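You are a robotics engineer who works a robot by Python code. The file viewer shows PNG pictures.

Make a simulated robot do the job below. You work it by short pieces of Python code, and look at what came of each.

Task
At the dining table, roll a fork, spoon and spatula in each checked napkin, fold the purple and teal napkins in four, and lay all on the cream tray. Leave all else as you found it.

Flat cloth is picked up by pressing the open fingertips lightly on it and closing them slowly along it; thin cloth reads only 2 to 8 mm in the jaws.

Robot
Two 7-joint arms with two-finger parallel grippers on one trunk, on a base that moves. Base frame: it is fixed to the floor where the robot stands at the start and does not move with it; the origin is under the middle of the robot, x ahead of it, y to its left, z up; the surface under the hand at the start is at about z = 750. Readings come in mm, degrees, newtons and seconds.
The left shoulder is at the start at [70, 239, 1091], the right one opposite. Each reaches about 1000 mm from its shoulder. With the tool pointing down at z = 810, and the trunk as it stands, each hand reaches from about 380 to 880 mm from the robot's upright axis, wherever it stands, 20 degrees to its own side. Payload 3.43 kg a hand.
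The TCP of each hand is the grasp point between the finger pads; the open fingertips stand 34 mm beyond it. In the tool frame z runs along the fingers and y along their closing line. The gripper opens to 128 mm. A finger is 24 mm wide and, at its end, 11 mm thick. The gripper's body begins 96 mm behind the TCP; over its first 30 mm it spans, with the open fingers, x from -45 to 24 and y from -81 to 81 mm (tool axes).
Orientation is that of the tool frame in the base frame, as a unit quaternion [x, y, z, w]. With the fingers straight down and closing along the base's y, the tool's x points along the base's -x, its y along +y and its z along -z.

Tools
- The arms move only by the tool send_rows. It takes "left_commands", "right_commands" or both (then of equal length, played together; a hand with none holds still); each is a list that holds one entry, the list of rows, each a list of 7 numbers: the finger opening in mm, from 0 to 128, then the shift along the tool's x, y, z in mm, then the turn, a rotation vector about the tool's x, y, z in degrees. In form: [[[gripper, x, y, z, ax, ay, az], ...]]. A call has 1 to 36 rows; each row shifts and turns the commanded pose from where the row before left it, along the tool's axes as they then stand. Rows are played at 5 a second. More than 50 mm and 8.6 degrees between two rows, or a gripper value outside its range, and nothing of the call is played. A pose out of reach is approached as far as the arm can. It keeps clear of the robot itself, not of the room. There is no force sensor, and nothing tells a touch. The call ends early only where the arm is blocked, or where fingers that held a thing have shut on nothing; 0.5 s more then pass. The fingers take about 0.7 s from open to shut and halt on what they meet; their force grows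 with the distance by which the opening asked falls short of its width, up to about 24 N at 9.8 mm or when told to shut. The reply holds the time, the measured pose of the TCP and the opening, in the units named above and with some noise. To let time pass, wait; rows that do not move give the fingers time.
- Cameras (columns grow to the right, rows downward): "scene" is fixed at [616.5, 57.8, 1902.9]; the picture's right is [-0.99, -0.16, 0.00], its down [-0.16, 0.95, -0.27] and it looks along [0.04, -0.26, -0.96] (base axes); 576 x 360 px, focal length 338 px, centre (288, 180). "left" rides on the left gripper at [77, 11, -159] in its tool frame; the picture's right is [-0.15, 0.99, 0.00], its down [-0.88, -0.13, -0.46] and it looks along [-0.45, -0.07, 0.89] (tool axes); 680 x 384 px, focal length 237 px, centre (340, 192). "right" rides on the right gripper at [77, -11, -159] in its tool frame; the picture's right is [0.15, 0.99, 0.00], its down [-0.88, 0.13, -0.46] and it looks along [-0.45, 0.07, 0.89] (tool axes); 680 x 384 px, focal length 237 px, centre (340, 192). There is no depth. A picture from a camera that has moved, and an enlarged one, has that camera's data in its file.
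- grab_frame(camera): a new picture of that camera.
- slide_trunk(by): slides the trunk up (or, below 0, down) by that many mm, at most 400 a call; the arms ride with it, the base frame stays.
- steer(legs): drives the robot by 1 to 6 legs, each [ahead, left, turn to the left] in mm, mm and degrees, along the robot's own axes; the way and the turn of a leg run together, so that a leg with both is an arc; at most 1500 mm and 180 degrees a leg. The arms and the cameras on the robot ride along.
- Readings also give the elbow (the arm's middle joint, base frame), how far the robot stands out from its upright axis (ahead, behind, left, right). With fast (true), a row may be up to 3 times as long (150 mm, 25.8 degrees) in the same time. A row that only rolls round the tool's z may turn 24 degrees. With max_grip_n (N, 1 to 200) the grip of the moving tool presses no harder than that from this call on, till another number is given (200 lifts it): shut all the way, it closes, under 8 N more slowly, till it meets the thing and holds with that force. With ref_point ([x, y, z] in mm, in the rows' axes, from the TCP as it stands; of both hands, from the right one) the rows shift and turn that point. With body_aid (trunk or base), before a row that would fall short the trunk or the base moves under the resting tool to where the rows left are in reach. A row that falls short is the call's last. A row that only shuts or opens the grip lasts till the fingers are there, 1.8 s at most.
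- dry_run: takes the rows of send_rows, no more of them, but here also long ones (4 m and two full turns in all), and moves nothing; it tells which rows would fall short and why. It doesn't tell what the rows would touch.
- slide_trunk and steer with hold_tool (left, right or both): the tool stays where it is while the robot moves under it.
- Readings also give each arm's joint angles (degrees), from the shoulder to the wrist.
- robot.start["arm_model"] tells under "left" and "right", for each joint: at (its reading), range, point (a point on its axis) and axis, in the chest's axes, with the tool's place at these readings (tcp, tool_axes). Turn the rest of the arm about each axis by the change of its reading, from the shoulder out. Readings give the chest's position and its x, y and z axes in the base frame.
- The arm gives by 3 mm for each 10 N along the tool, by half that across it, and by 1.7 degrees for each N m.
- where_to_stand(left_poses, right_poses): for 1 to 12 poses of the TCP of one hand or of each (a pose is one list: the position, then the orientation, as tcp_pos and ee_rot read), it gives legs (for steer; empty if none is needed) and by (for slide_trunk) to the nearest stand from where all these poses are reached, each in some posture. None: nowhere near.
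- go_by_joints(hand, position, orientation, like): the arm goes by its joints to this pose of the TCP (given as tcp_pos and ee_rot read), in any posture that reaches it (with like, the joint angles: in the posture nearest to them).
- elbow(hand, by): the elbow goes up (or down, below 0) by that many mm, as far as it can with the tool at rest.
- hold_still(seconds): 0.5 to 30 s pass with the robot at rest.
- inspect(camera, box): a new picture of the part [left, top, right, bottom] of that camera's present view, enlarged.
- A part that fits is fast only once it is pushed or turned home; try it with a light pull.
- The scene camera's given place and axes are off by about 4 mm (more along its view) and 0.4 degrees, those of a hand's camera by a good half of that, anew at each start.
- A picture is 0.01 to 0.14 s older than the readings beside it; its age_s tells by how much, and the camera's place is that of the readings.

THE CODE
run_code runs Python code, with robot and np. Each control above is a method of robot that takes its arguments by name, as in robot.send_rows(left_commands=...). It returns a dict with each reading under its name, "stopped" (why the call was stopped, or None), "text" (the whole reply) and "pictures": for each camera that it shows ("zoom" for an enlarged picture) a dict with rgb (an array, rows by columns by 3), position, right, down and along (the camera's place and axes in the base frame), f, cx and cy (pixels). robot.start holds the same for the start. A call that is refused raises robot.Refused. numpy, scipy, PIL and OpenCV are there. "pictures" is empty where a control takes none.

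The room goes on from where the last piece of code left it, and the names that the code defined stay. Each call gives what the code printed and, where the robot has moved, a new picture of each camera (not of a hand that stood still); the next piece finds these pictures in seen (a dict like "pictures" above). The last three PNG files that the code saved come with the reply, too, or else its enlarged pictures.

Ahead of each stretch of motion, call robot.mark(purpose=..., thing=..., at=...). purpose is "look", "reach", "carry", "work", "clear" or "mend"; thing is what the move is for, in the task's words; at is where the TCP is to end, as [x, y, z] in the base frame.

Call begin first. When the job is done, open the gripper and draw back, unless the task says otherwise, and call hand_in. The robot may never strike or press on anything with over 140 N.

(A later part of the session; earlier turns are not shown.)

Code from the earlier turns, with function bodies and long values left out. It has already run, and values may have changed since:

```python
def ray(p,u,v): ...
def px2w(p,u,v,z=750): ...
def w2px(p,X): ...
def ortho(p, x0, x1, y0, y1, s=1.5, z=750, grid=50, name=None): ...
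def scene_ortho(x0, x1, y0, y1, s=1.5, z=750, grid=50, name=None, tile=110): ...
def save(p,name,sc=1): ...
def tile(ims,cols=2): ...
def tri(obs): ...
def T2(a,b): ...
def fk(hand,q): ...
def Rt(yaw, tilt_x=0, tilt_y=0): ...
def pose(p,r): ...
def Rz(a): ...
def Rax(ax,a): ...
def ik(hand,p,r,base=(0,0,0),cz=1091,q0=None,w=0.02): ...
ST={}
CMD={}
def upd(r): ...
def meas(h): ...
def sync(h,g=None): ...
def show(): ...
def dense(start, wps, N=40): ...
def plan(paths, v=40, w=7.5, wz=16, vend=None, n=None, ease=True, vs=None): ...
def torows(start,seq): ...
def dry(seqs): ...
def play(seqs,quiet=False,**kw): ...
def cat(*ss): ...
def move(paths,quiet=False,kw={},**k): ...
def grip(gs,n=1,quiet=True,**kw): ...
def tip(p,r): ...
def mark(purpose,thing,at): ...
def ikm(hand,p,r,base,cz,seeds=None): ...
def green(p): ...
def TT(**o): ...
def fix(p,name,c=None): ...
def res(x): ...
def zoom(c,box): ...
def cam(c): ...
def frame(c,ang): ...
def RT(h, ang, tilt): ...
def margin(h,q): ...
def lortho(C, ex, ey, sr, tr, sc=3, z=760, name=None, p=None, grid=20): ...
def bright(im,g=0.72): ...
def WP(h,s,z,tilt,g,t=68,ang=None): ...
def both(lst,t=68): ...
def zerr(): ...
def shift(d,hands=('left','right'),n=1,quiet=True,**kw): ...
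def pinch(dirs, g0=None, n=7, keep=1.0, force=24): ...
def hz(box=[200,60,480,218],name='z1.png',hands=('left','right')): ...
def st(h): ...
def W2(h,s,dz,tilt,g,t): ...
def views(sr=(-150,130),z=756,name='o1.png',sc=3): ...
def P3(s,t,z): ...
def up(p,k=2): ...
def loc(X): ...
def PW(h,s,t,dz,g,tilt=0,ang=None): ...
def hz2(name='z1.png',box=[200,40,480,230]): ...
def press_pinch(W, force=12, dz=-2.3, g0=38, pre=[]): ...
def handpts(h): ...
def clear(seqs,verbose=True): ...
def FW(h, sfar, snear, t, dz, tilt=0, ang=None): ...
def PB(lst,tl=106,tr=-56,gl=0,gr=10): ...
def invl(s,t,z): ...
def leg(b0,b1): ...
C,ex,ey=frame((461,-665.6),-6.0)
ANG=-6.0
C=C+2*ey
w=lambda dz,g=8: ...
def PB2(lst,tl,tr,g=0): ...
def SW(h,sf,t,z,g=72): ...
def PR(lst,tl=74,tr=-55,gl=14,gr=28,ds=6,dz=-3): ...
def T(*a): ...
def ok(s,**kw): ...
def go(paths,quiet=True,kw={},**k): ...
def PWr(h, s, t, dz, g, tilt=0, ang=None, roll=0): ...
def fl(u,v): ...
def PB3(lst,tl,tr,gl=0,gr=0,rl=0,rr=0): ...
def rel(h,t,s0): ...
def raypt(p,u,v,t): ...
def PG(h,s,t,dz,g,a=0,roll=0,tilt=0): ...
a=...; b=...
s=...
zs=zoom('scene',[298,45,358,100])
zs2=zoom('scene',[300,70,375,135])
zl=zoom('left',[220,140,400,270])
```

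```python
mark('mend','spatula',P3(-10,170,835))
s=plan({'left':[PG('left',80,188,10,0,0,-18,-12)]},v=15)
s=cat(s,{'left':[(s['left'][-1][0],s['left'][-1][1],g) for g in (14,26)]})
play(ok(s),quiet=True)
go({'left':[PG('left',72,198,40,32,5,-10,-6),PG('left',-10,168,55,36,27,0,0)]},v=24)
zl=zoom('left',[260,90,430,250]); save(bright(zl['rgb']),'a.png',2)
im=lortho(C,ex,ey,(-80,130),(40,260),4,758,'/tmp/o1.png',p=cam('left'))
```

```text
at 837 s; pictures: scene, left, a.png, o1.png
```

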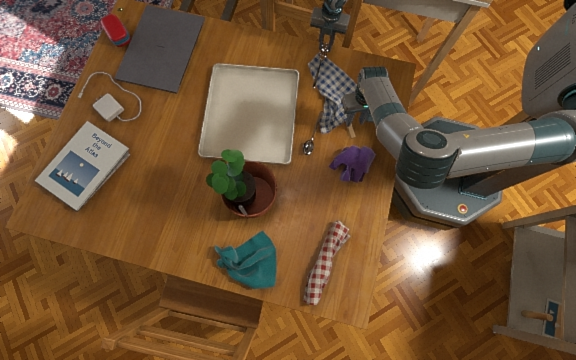

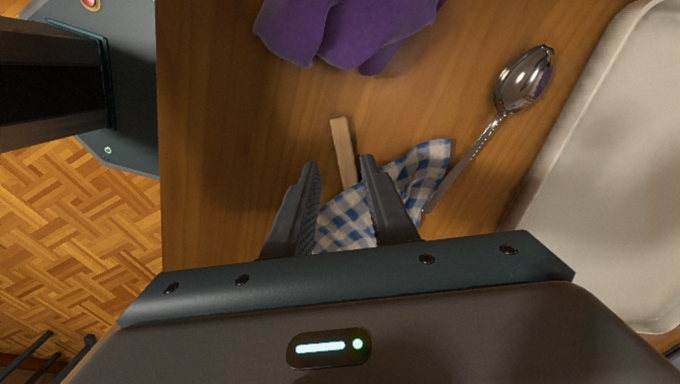

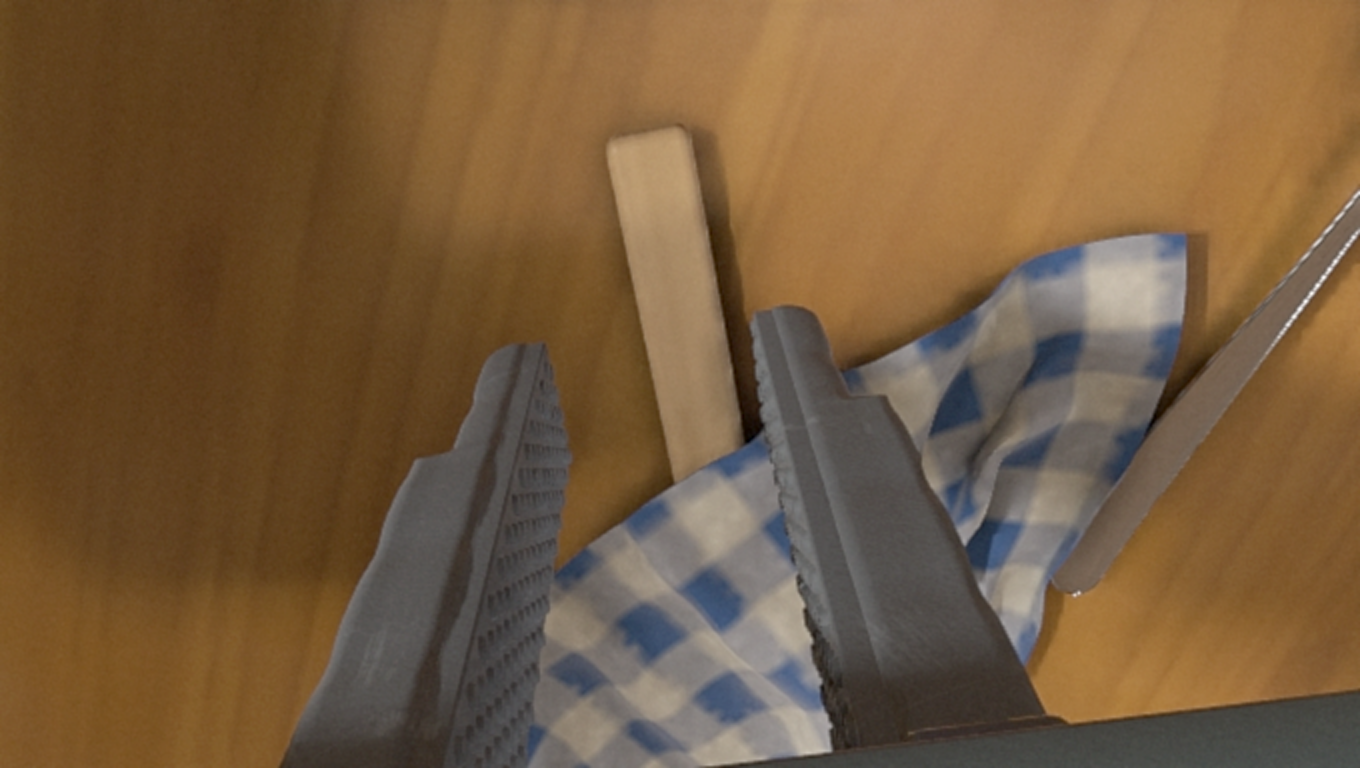

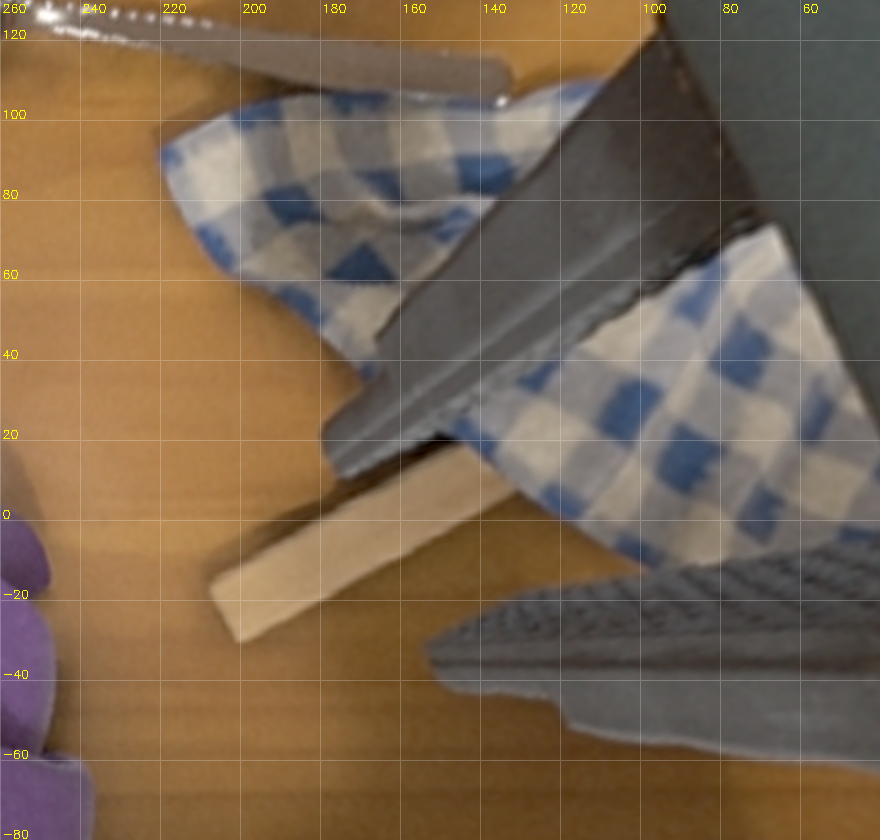

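```python
s=plan({'left':[PG('left',-1,161,14,34,29),PG('left',-1,161,1.5,34,29)]},vs=[25,10])
s2={'left':[(s['left'][-1][0],s['left'][-1][1],g) for g in (22,10,0,0)]}
play(ok(cat(s,s2)),quiet=True,max_grip_n=16); print(ST['left_opening'])
if 10<ST['left_opening']<20:
    mark('mend','spatula',P3(157,165,786))
    s=plan({'left':[PG('left',-14,186,8,0,29),PG('left',-20,200,45,0,26),PG('left',0,225,80,0,12),PG('left',100,195,85,0,0),PG('left',156,168,45,0,-6),PG('left',157,166,20,0,-6)]},vs=[14,20,25,30,25,14])
    ok(s); play(s,quiet=True); print(ST['left_opening'])
im=lortho(C,ex,ey,(-170,240),(-220,260),2.0,752,'/tmp/o1.png')
zl=zoom('left',[200,60,480,270]); save(bright(zl['rgb']),'a.png',2)
```

```text
17.2
17.2
at 843 s; pictures: scene, left, o1.png, a.png
```

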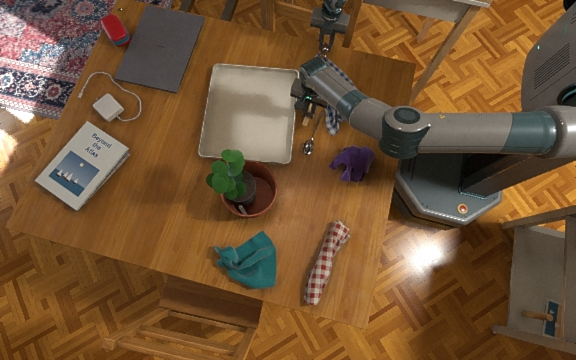

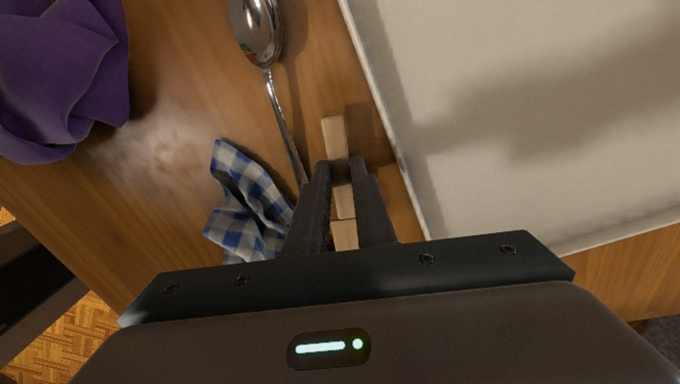

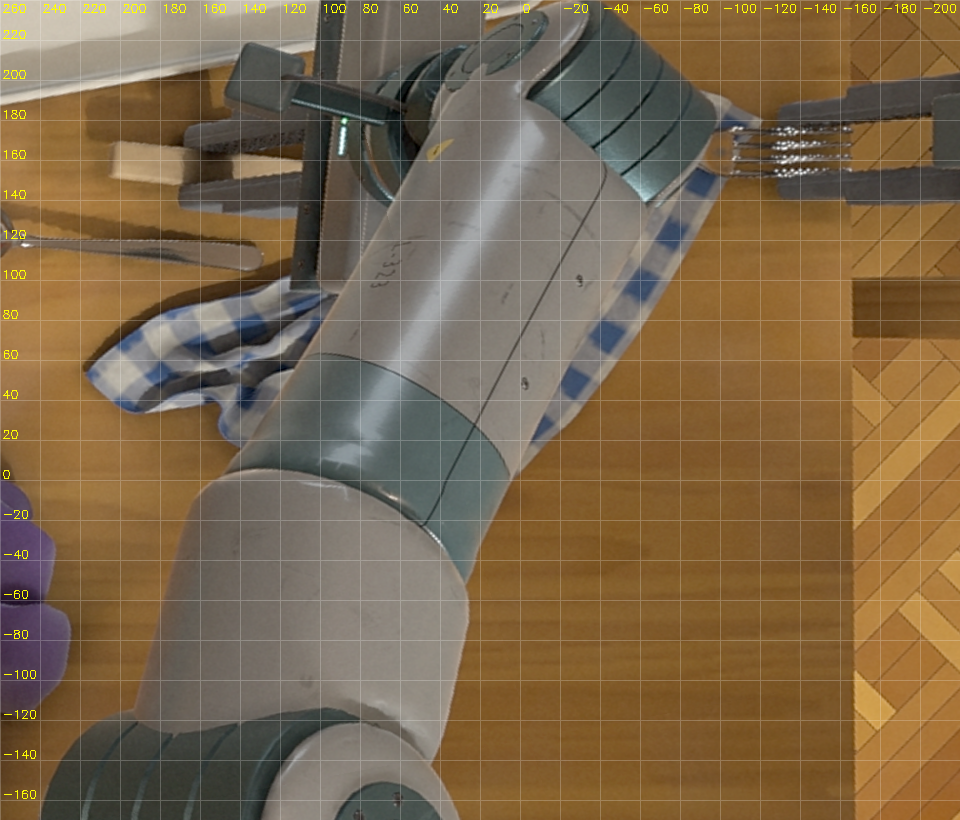

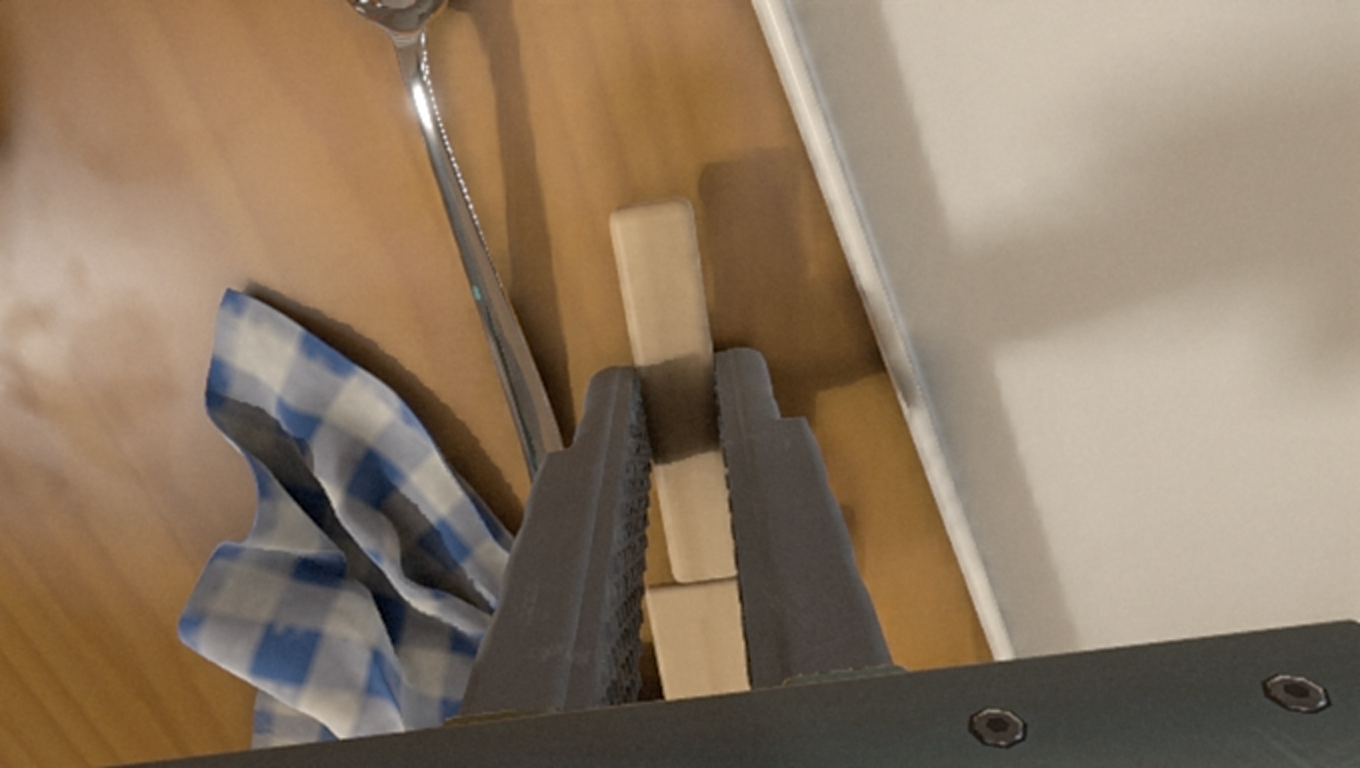

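```python
s=plan({'left':[PG('left',155,166,2,0,-6)]},v=10)
s=cat(s,{'left':[(s['left'][-1][0],s['left'][-1][1],g) for g in (22,28)]})
play(ok(s),quiet=True)
mark('mend','blue checked napkin',P3(-35,40,835))
go({'left':[PG('left',153,166,45,30,-6),PG('left',60,110,75,32,20),PG('left',-32,38,55,34,50)]},v=30)
im=lortho(C,ex,ey,(-170,240),(-220,260),2.0,752,'/tmp/o1.png')
im=lortho(C,ex,ey,(-100,80),(-50,130),4,752,'/tmp/o2.png',p=cam('left'))
```

```text
at 847 s; pictures: scene, left, o1.png, o2.png
```

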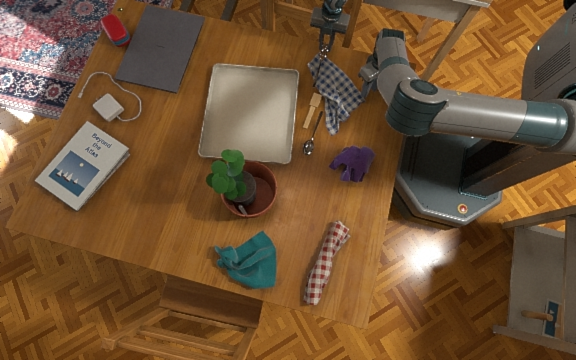

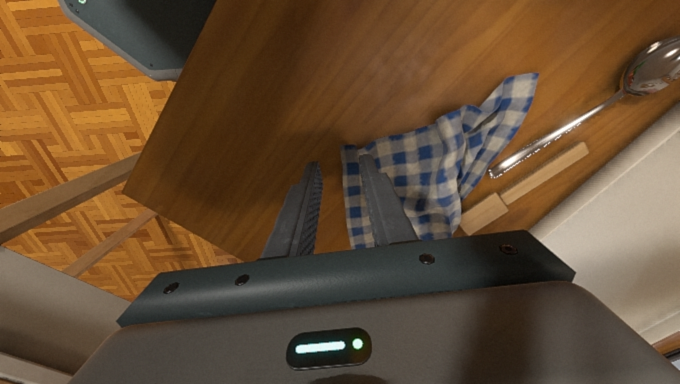

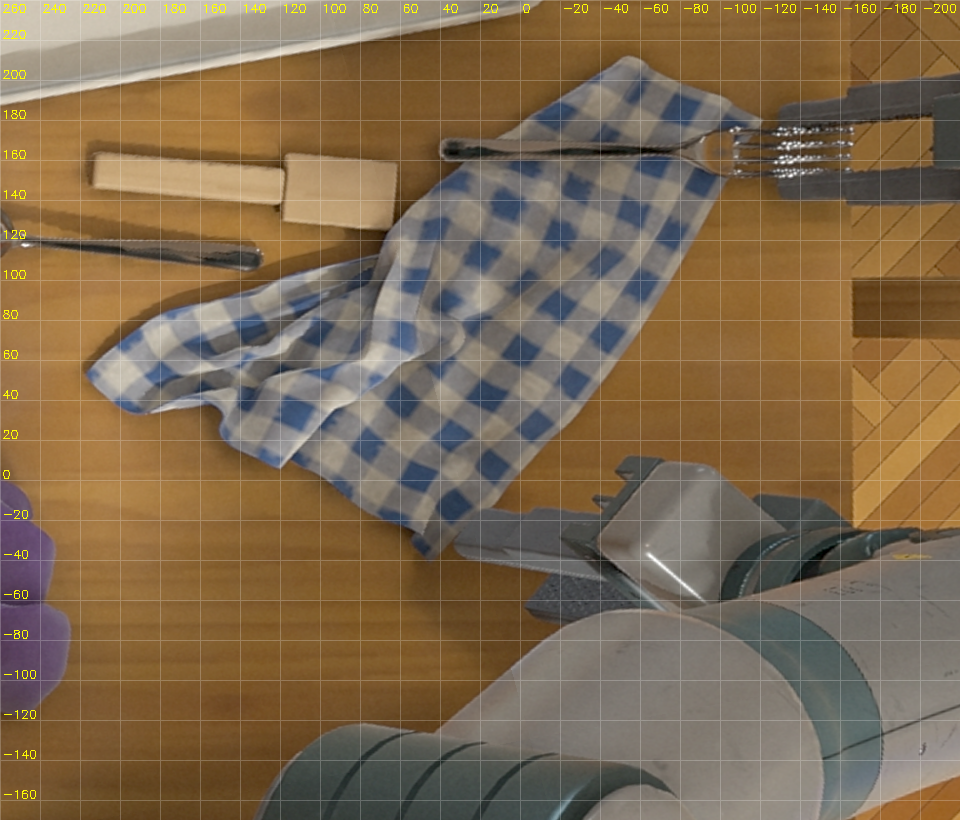

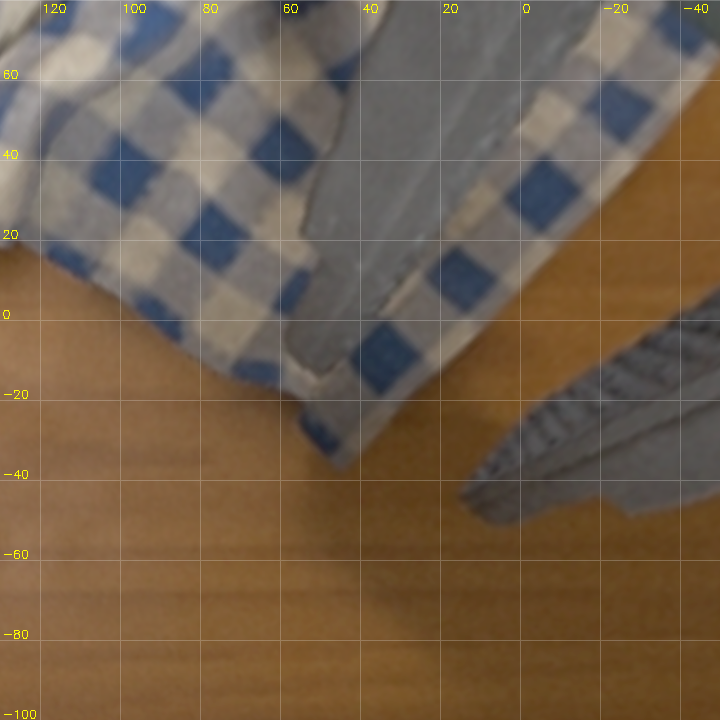

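```python
mark('mend','blue checked napkin',P3(-11,53,783))
press_pinch({'left':(-11,53,ANG+49)},force=9,dz=-2.2,g0=30)
if ST['left_opening']>1.2:
    go({'left':[PG('left',-25,62,14,0,46),PG('left',-95,112,16,0,38)]},v=20)
    print(ST['left_opening'])
im=lortho(C,ex,ey,(-170,240),(-220,260),2.0,752,'/tmp/o1.png')
```

```text
{'left': (np.float64(751.3), np.float64(2.0)), 'right': (np.float64(755.9), np.float64(0.7))} 7.9 23.4
7.6
at 852 s; pictures: scene, left, o1.png
```

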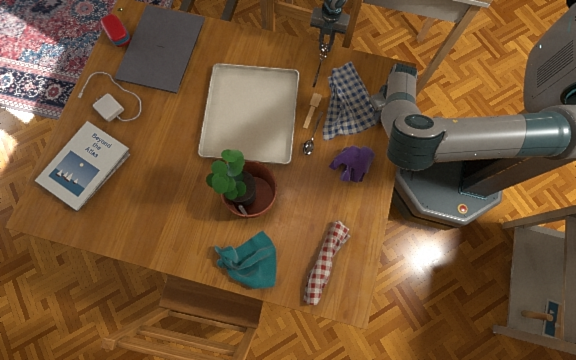

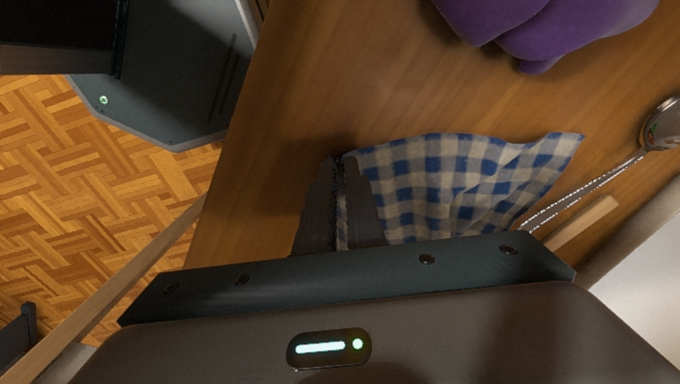

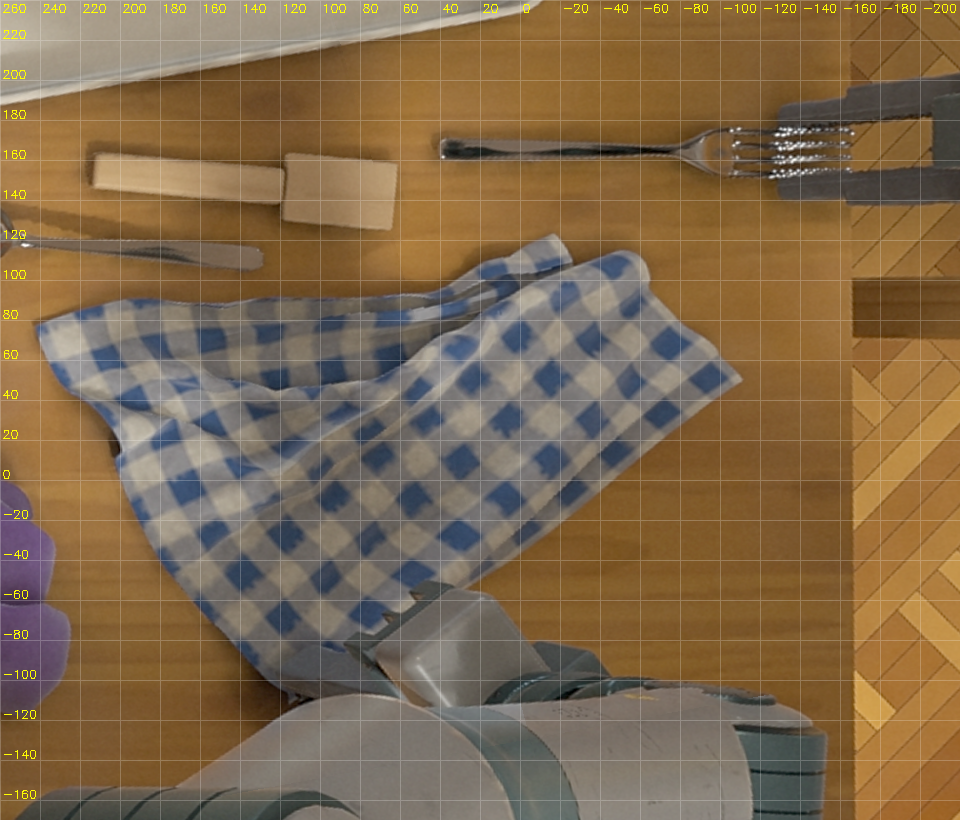

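```python
s=plan({'right':[PG('right',167,-135,5,6,0)]},n=1)
s=cat(s,{'right':[(s['right'][-1][0],s['right'][-1][1],g) for g in (28,36)]})
play(ok(s),quiet=True)
mark('mend','blue checked napkin',P3(60,-83,781))
go({'right':[PG('right',165,-135,40,36,2),PG('right',66,-86,42,30,38)]},v=30)
im=lortho(C,ex,ey,(0,150),(-160,-10),4,752,'/tmp/o2.png',p=cam('right'))
```

```text
at 855 s; pictures: scene, right, o2.png
```

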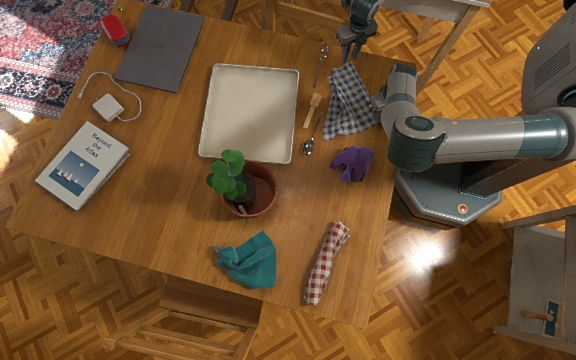

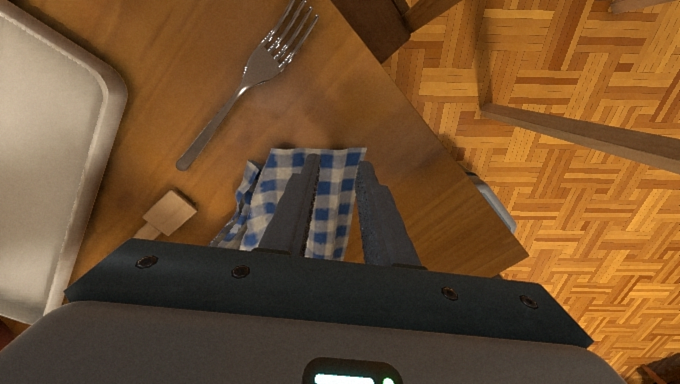

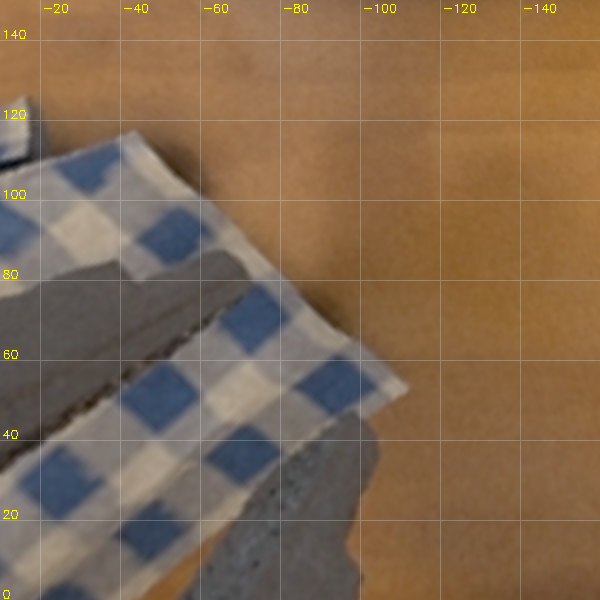

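```python
press_pinch({'right':(62,-85,ANG+38)},force=9,dz=-2.2,g0=30)
if 1.2<ST['right_opening']<9:
    mark('mend','blue checked napkin',P3(80,-120,1085))
    s=plan({'left':[PG('left',-90,114,50,0,36),PG('left',-20,128,180,0,16),PG('left',75,126,305,0,0)],'right':[PG('right',60,-86,40,0,36),PG('right',55,-104,175,0,16),PG('right',75,-120,305,0,0)]},v=30)
    ok(s); play(s,quiet=True); print(ST['left_opening'],ST['right_opening'])
    robot.hold_still(seconds=0.5)
zs=zoom('scene',[290,10,420,130]); save(bright(zs['rgb']),'b.png',2)
```

```text
{'left': (np.float64(766.3), np.float64(-1.2)), 'right': (np.float64(748.7), np.float64(2.7))} 7.6 6.3
7.6 6.6
at 863 s; pictures: scene, right, left, b.png
```

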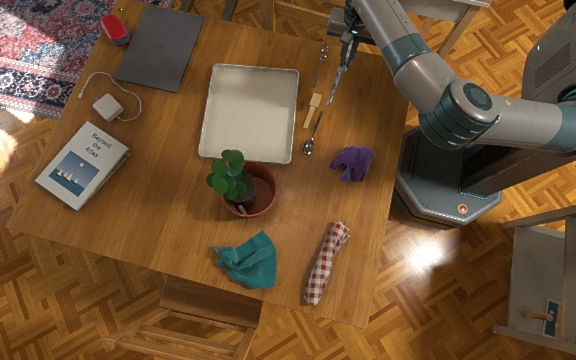

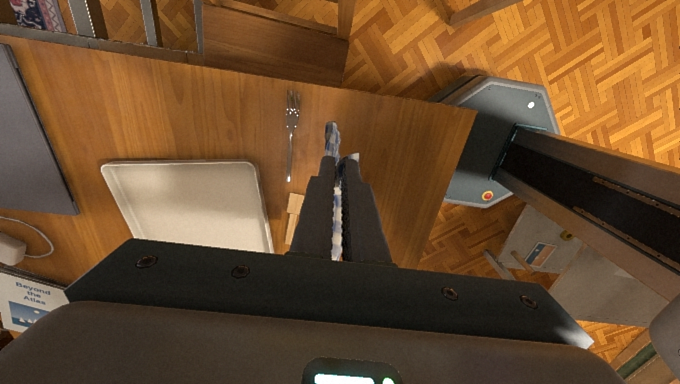

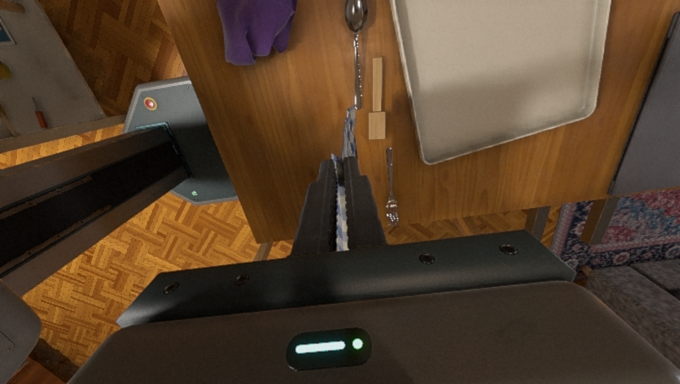

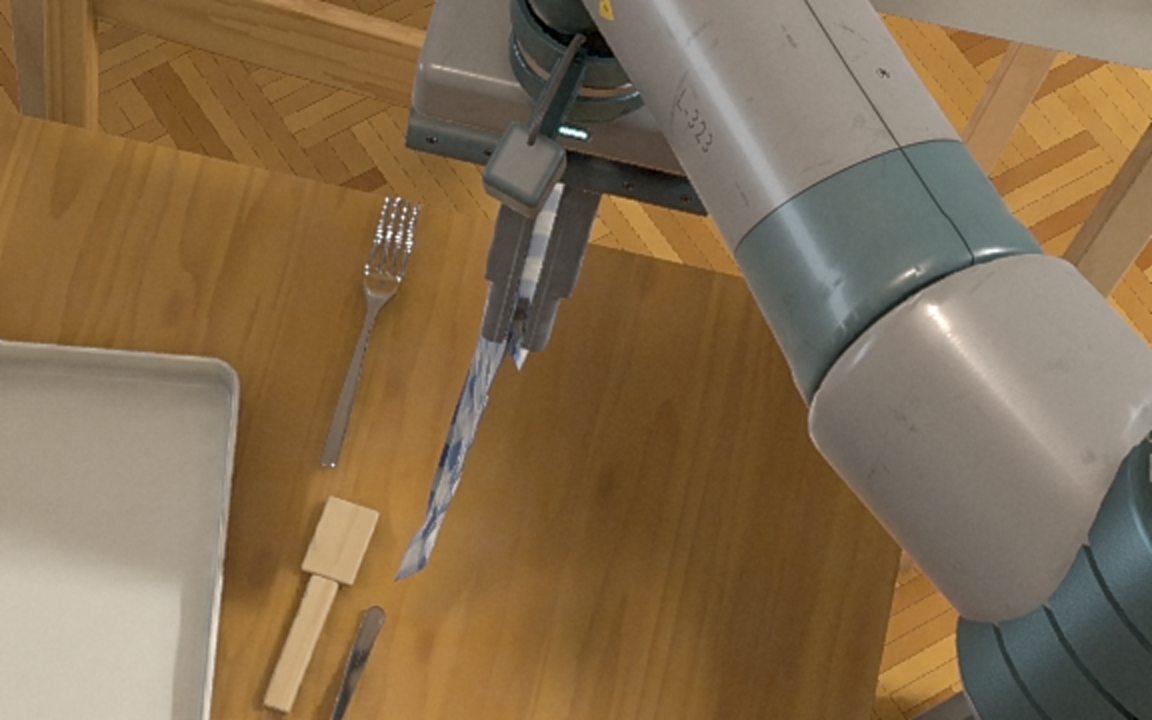

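```python
mark('mend','blue checked napkin',P3(-160,128,790))
Lp=[(76,240,2),(55,205,6),(-15,150,14),(-105,62,24),(-148,22,28),(-158,8,28)]
s=plan({'left':[PG('left',a,130,z,0,0,0,tl) for a,z,tl in Lp],'right':[PG('right',a,-116,z,0,0,0,tl) for a,z,tl in Lp]},vs=[25,20,26,26,18,10])
ok(s); play(s,quiet=True); print(ST['left_opening'],ST['right_opening'],zerr())
im=lortho(C,ex,ey,(-230,190),(-190,240),2.2,752,'/tmp/o1.png')
```

```text
7.3 6.6 {'left': (np.float64(754.7), np.float64(-0.8)), 'right': (np.float64(752.3), np.float64(0.1))}
at 867 s; pictures: scene, right, left, o1.png
```

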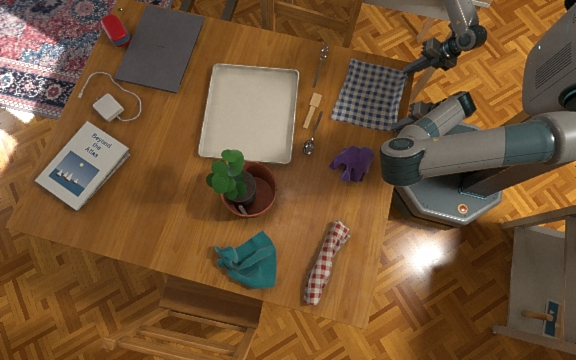

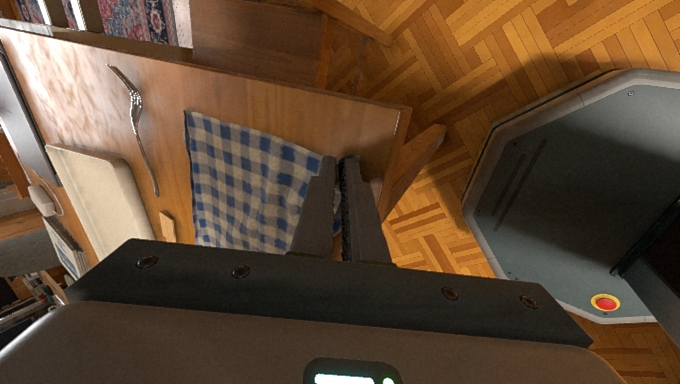

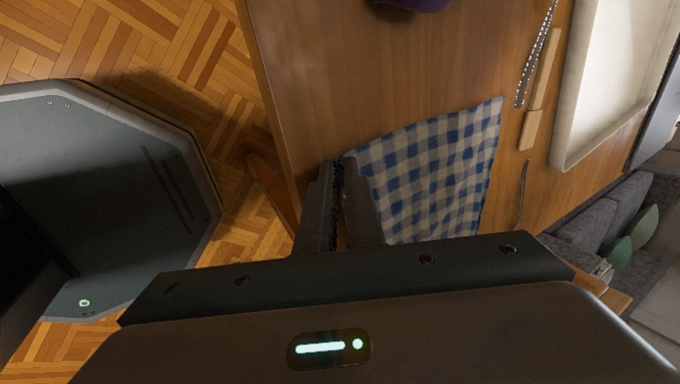

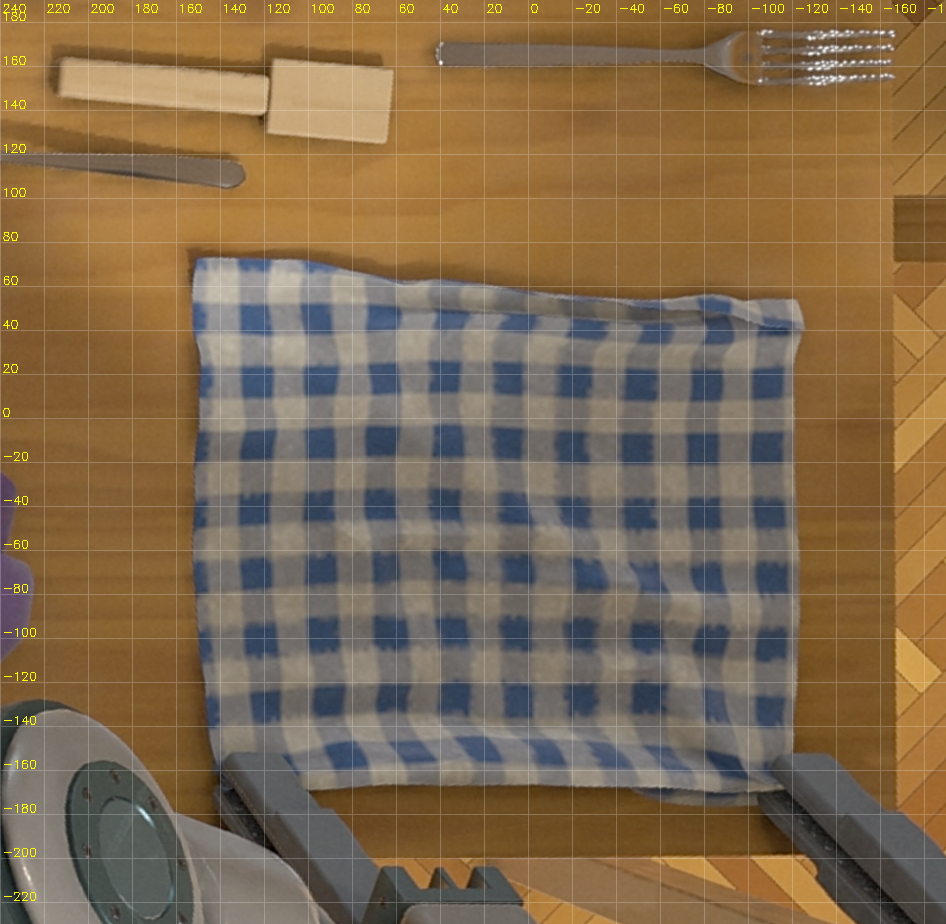

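```python
mark('reach','spoon and fork',P3(120,245,830))
s={h:[(CMD[h][0],CMD[h][1],g) for g in (16,28)] for h in('left','right')}
play(s,quiet=True)
go({'left':[PG('left',-166,132,35,30,0,0,24),PG('left',-60,175,100,30,-2,0,10),PG('left',80,228,90,28,-6,0,0),PG('left',119,240,50,26,-6,0,0)],
    'right':[PG('right',-166,-116,35,30,0,0,24),PG('right',-40,-100,70,30,0,0,10),PG('right',120,-72,65,28,0,0,0),PG('right',165,-62,45,26,0,0,0)]},v=36)
a=lortho(C,ex,ey,(70,200),(110,340),3,756,p=cam('left')); b=lortho(C,ex,ey,(100,230),(-180,50),3,756,p=cam('right'))
save(tile([a,b]),'o2.png')
im=lortho(C,ex,ey,(-230,190),(-190,240),2.2,752,'/tmp/o1.png')
```

```text
left hand would fall short: row 1 (row 1: joint 4 at its end (1 is at the shoulder); short by 7.0 mm and 1.0 degrees; another posture of the arm reaches the last pose; with body_aid the robot looks for a place from which the rows are in reach)
Traceback (most recent call last):
  File "code256", line 4, in <module>
    go({'left':[PG('left',-166,132,35,30,0,0,24),PG('left',-60,175,100,30,-2,0,10),PG('left',80,228,90,28,-6,0,0),PG('left',119,240,50,26,-6,0,0)],
    ~~^^^^^^^^^^^^^^^^^^^^^^^^^^^^^^^^^^^^^^^^^^^^^^^^^^^^^^^^^^^^^^^^^^^^^^^^^^^^^^^^^^^^^^^^^^^^^^^^^^^^^^^^^^^^^^^^^^^^^^^^^^^^^^^^^^^^^^^^^^^^^
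  File "code149", line 8, in go
    s=plan(paths,**k); ok(s); play(s,quiet=quiet,**kw); return s
                       ~~^^^
  File "code149", line 5, in ok
    if 'short' in t or 'every row is in reach' not in t: print(t); raise RuntimeError('not in reach')
                                                                   ^^^^^^^^^^^^^^^^^^^^^^^^^^^^^^^^^^
RuntimeError: not in reach
at 868 s; pictures: scene, right, left
```

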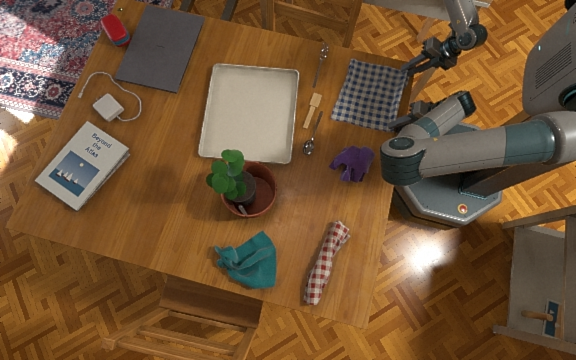

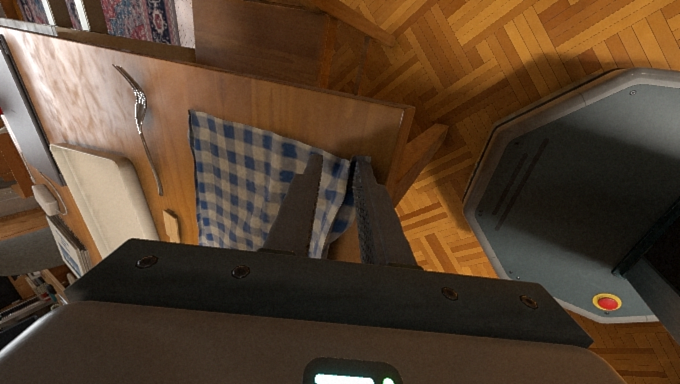

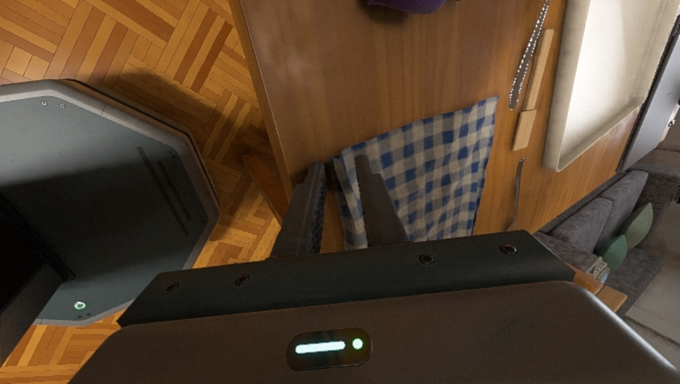

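```python
go({'left':[PG('left',-160,134,36,30,0,0,12),PG('left',-60,175,100,30,-2,0,4),PG('left',80,228,90,28,-6,0,0),PG('left',119,240,50,26,-6,0,0)],
    'right':[PG('right',-160,-118,36,30,0,0,12),PG('right',-40,-100,70,30,0,0,4),PG('right',120,-72,65,28,0,0,0),PG('right',165,-62,45,26,0,0,0)]},v=36)
a=lortho(C,ex,ey,(70,200),(110,340),3,756,p=cam('left')); b=lortho(C,ex,ey,(100,230),(-180,50),3,756,p=cam('right'))
save(tile([a,b]),'o2.png')
im=lortho(C,ex,ey,(-230,190),(-190,240),2.2,752,'/tmp/o1.png')
```

```text
at 872 s; pictures: scene, right, left, o2.png, o1.png
```

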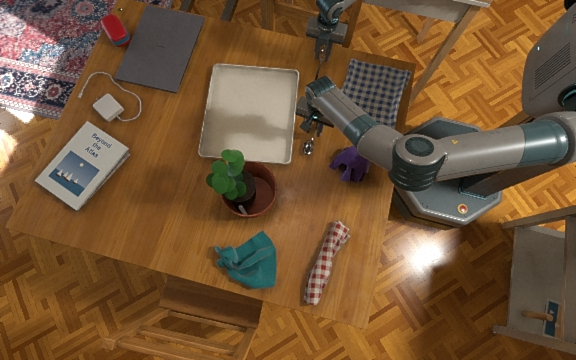

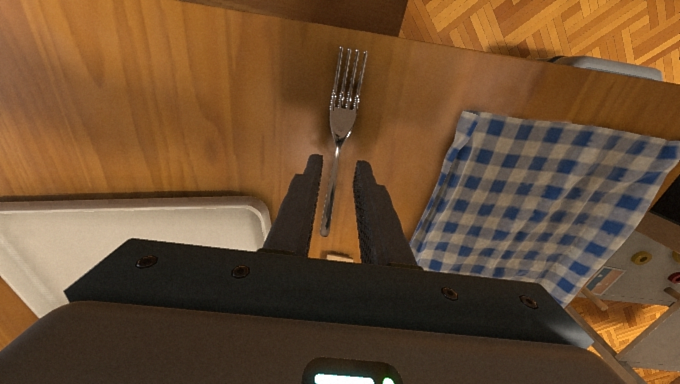

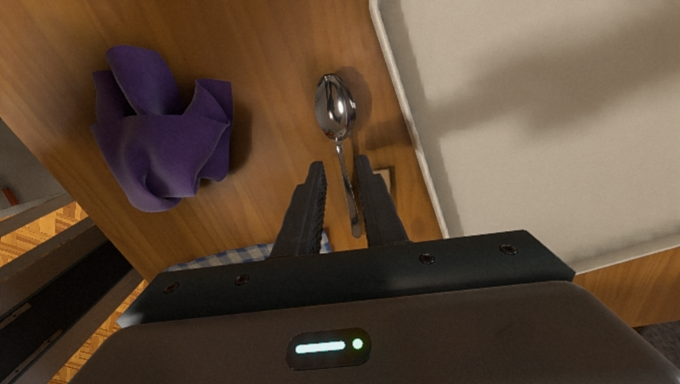

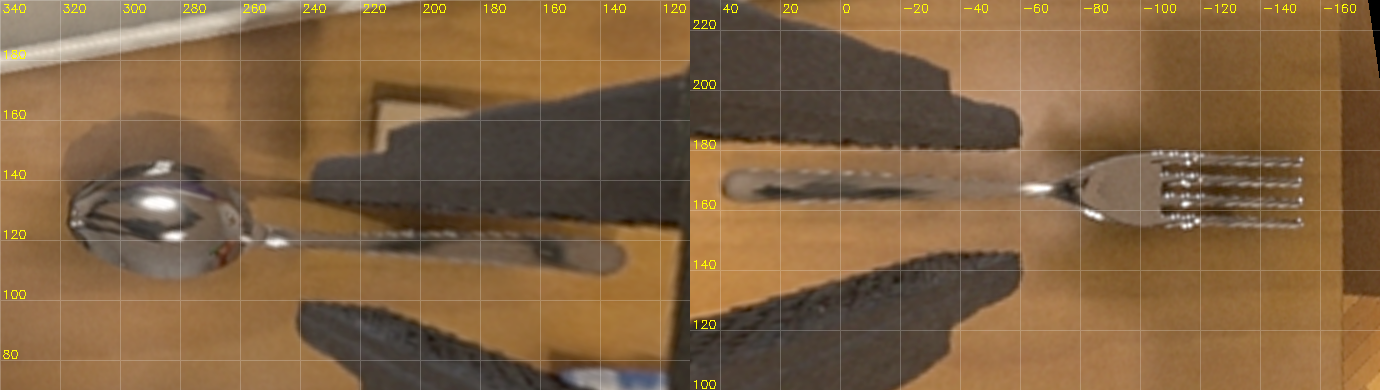

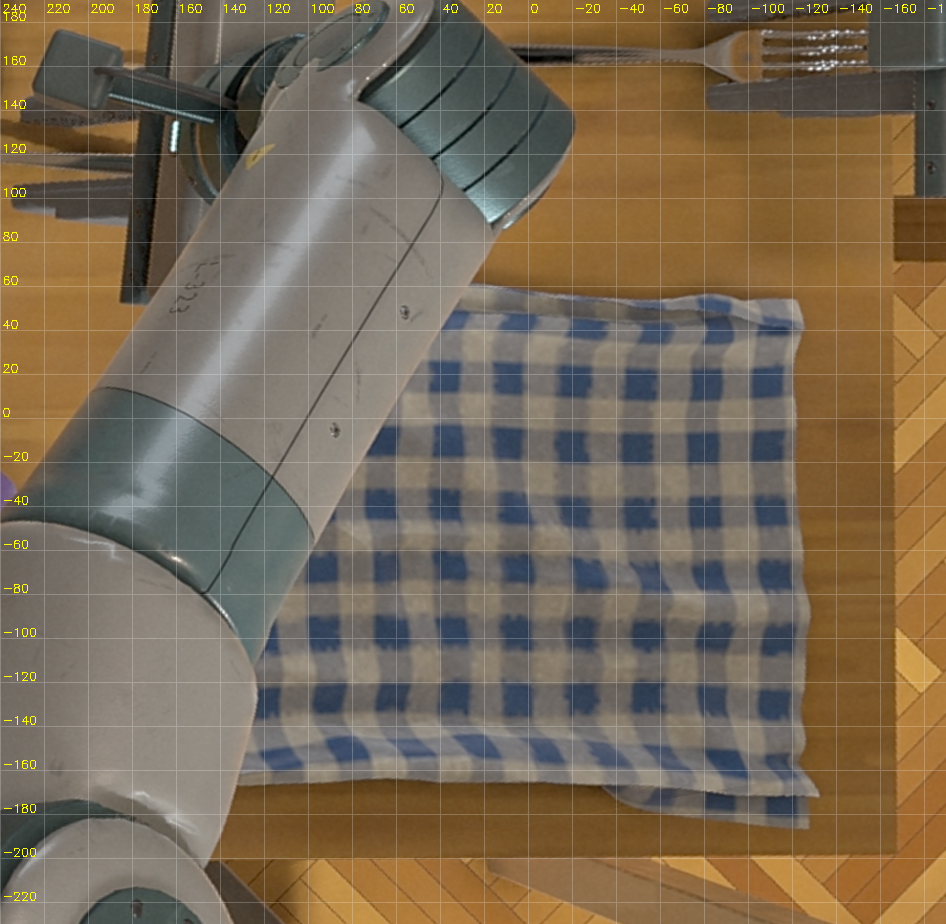

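```python
s=plan({'left':[PG('left',120,243,14,26,-4),PG('left',120,243,2,26,-4)],'right':[PG('right',167,-57,14,26,0),PG('right',167,-57,2,26,0)]},vs=[25,10])
s2={h:[(s[h][-1][0],s[h][-1][1],g) for g in (16,6,0,0)] for h in s}
play(ok(cat(s,s2)),quiet=True,max_grip_n=20); print(ST['left_opening'],ST['right_opening'])
if min(ST['left_opening'],ST['right_opening'])>2:
    mark('carry','spoon',P3(-51,34,789))
    s=plan({'left':[PG('left',118,240,40,0,-4),PG('left',60,130,62,0,-2),PG('left',-46,40,40,0,0),PG('left',-51,34,16,0,0)],
            'right':[PG('right',165,-62,30,0,0),PG('right',140,-130,50,0,0),PG('right',90,-170,50,0,0),PG('right',60,-180,50,0,0)]},vs=[20,30,30,14])
    ok(s); play(s,quiet=True); print(ST['left_opening'],ST['right_opening'])
hz2('z1.png',[220,30,460,270])
```

```text
5.9 6.3
5.9 6.3
at 879 s; pictures: scene, right, left, z1.png
```

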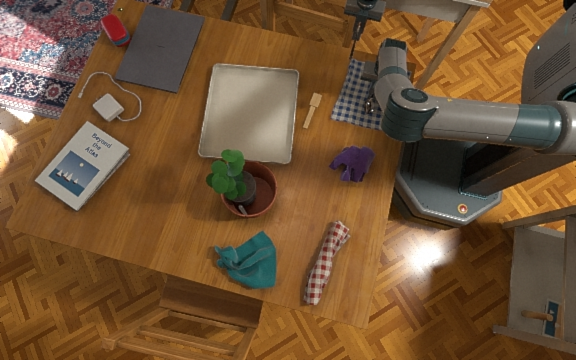

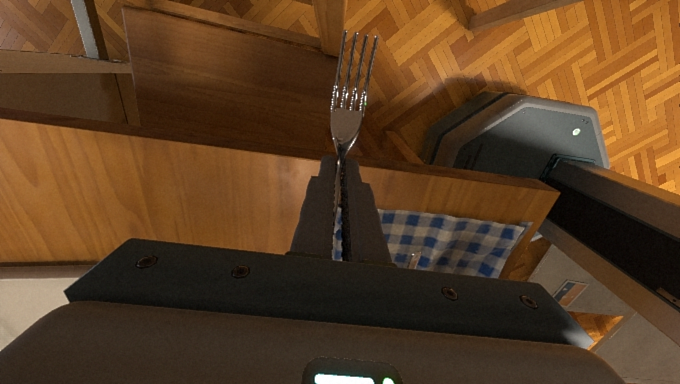

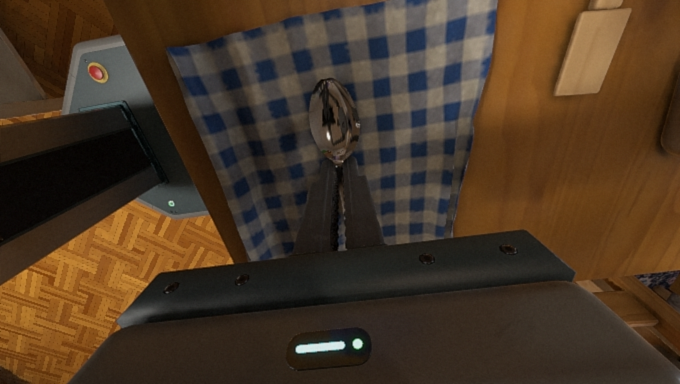

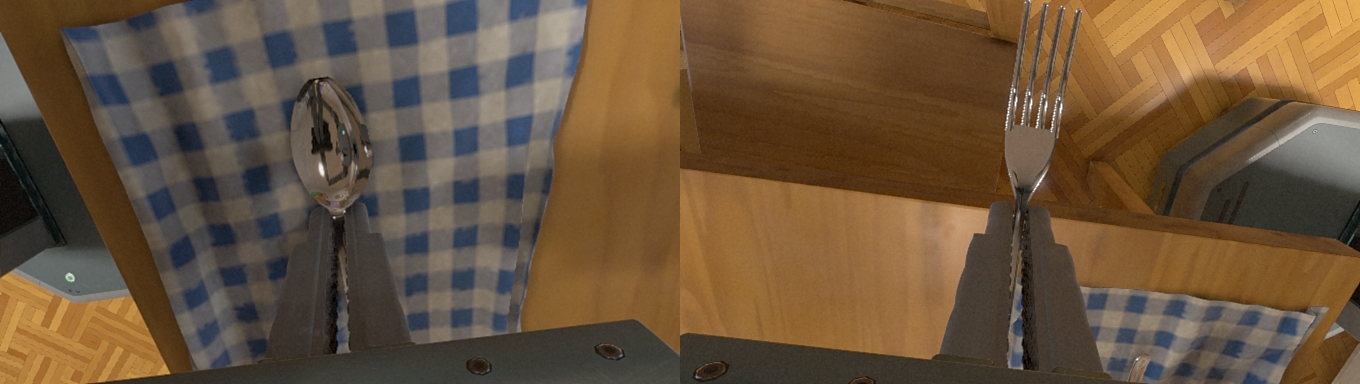

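```python
s=plan({'left':[PG('left',-51,34,4,0,0)]},v=8)
s=cat(s,{'left':[(s['left'][-1][0],s['left'][-1][1],g) for g in (12,18)]})
play(ok(s),quiet=True)
mark('carry','fork',P3(-27,15,787))
s=plan({'left':[PG('left',-51,36,40,22,0),PG('left',30,120,70,28,-2),PG('left',120,160,65,32,-4),PG('left',147,150,55,34,-5)],
        'right':[PG('right',40,-165,50,0,0),PG('right',5,-110,50,0,0),PG('right',-22,-20,40,0,0),PG('right',-27,12,22,0,0)]},vs=[18,32,28,14])
ok(s); play(s,quiet=True)
b=lortho(C,ex,ey,(-90,20),(-130,40),4,756,p=cam('right')); save(b,'o2.png')
im=lortho(C,ex,ey,(-120,190),(-190,240),2.2,756,'/tmp/o1.png')
```

```text
at 884 s; pictures: scene, right, left, o2.png, o1.png
```

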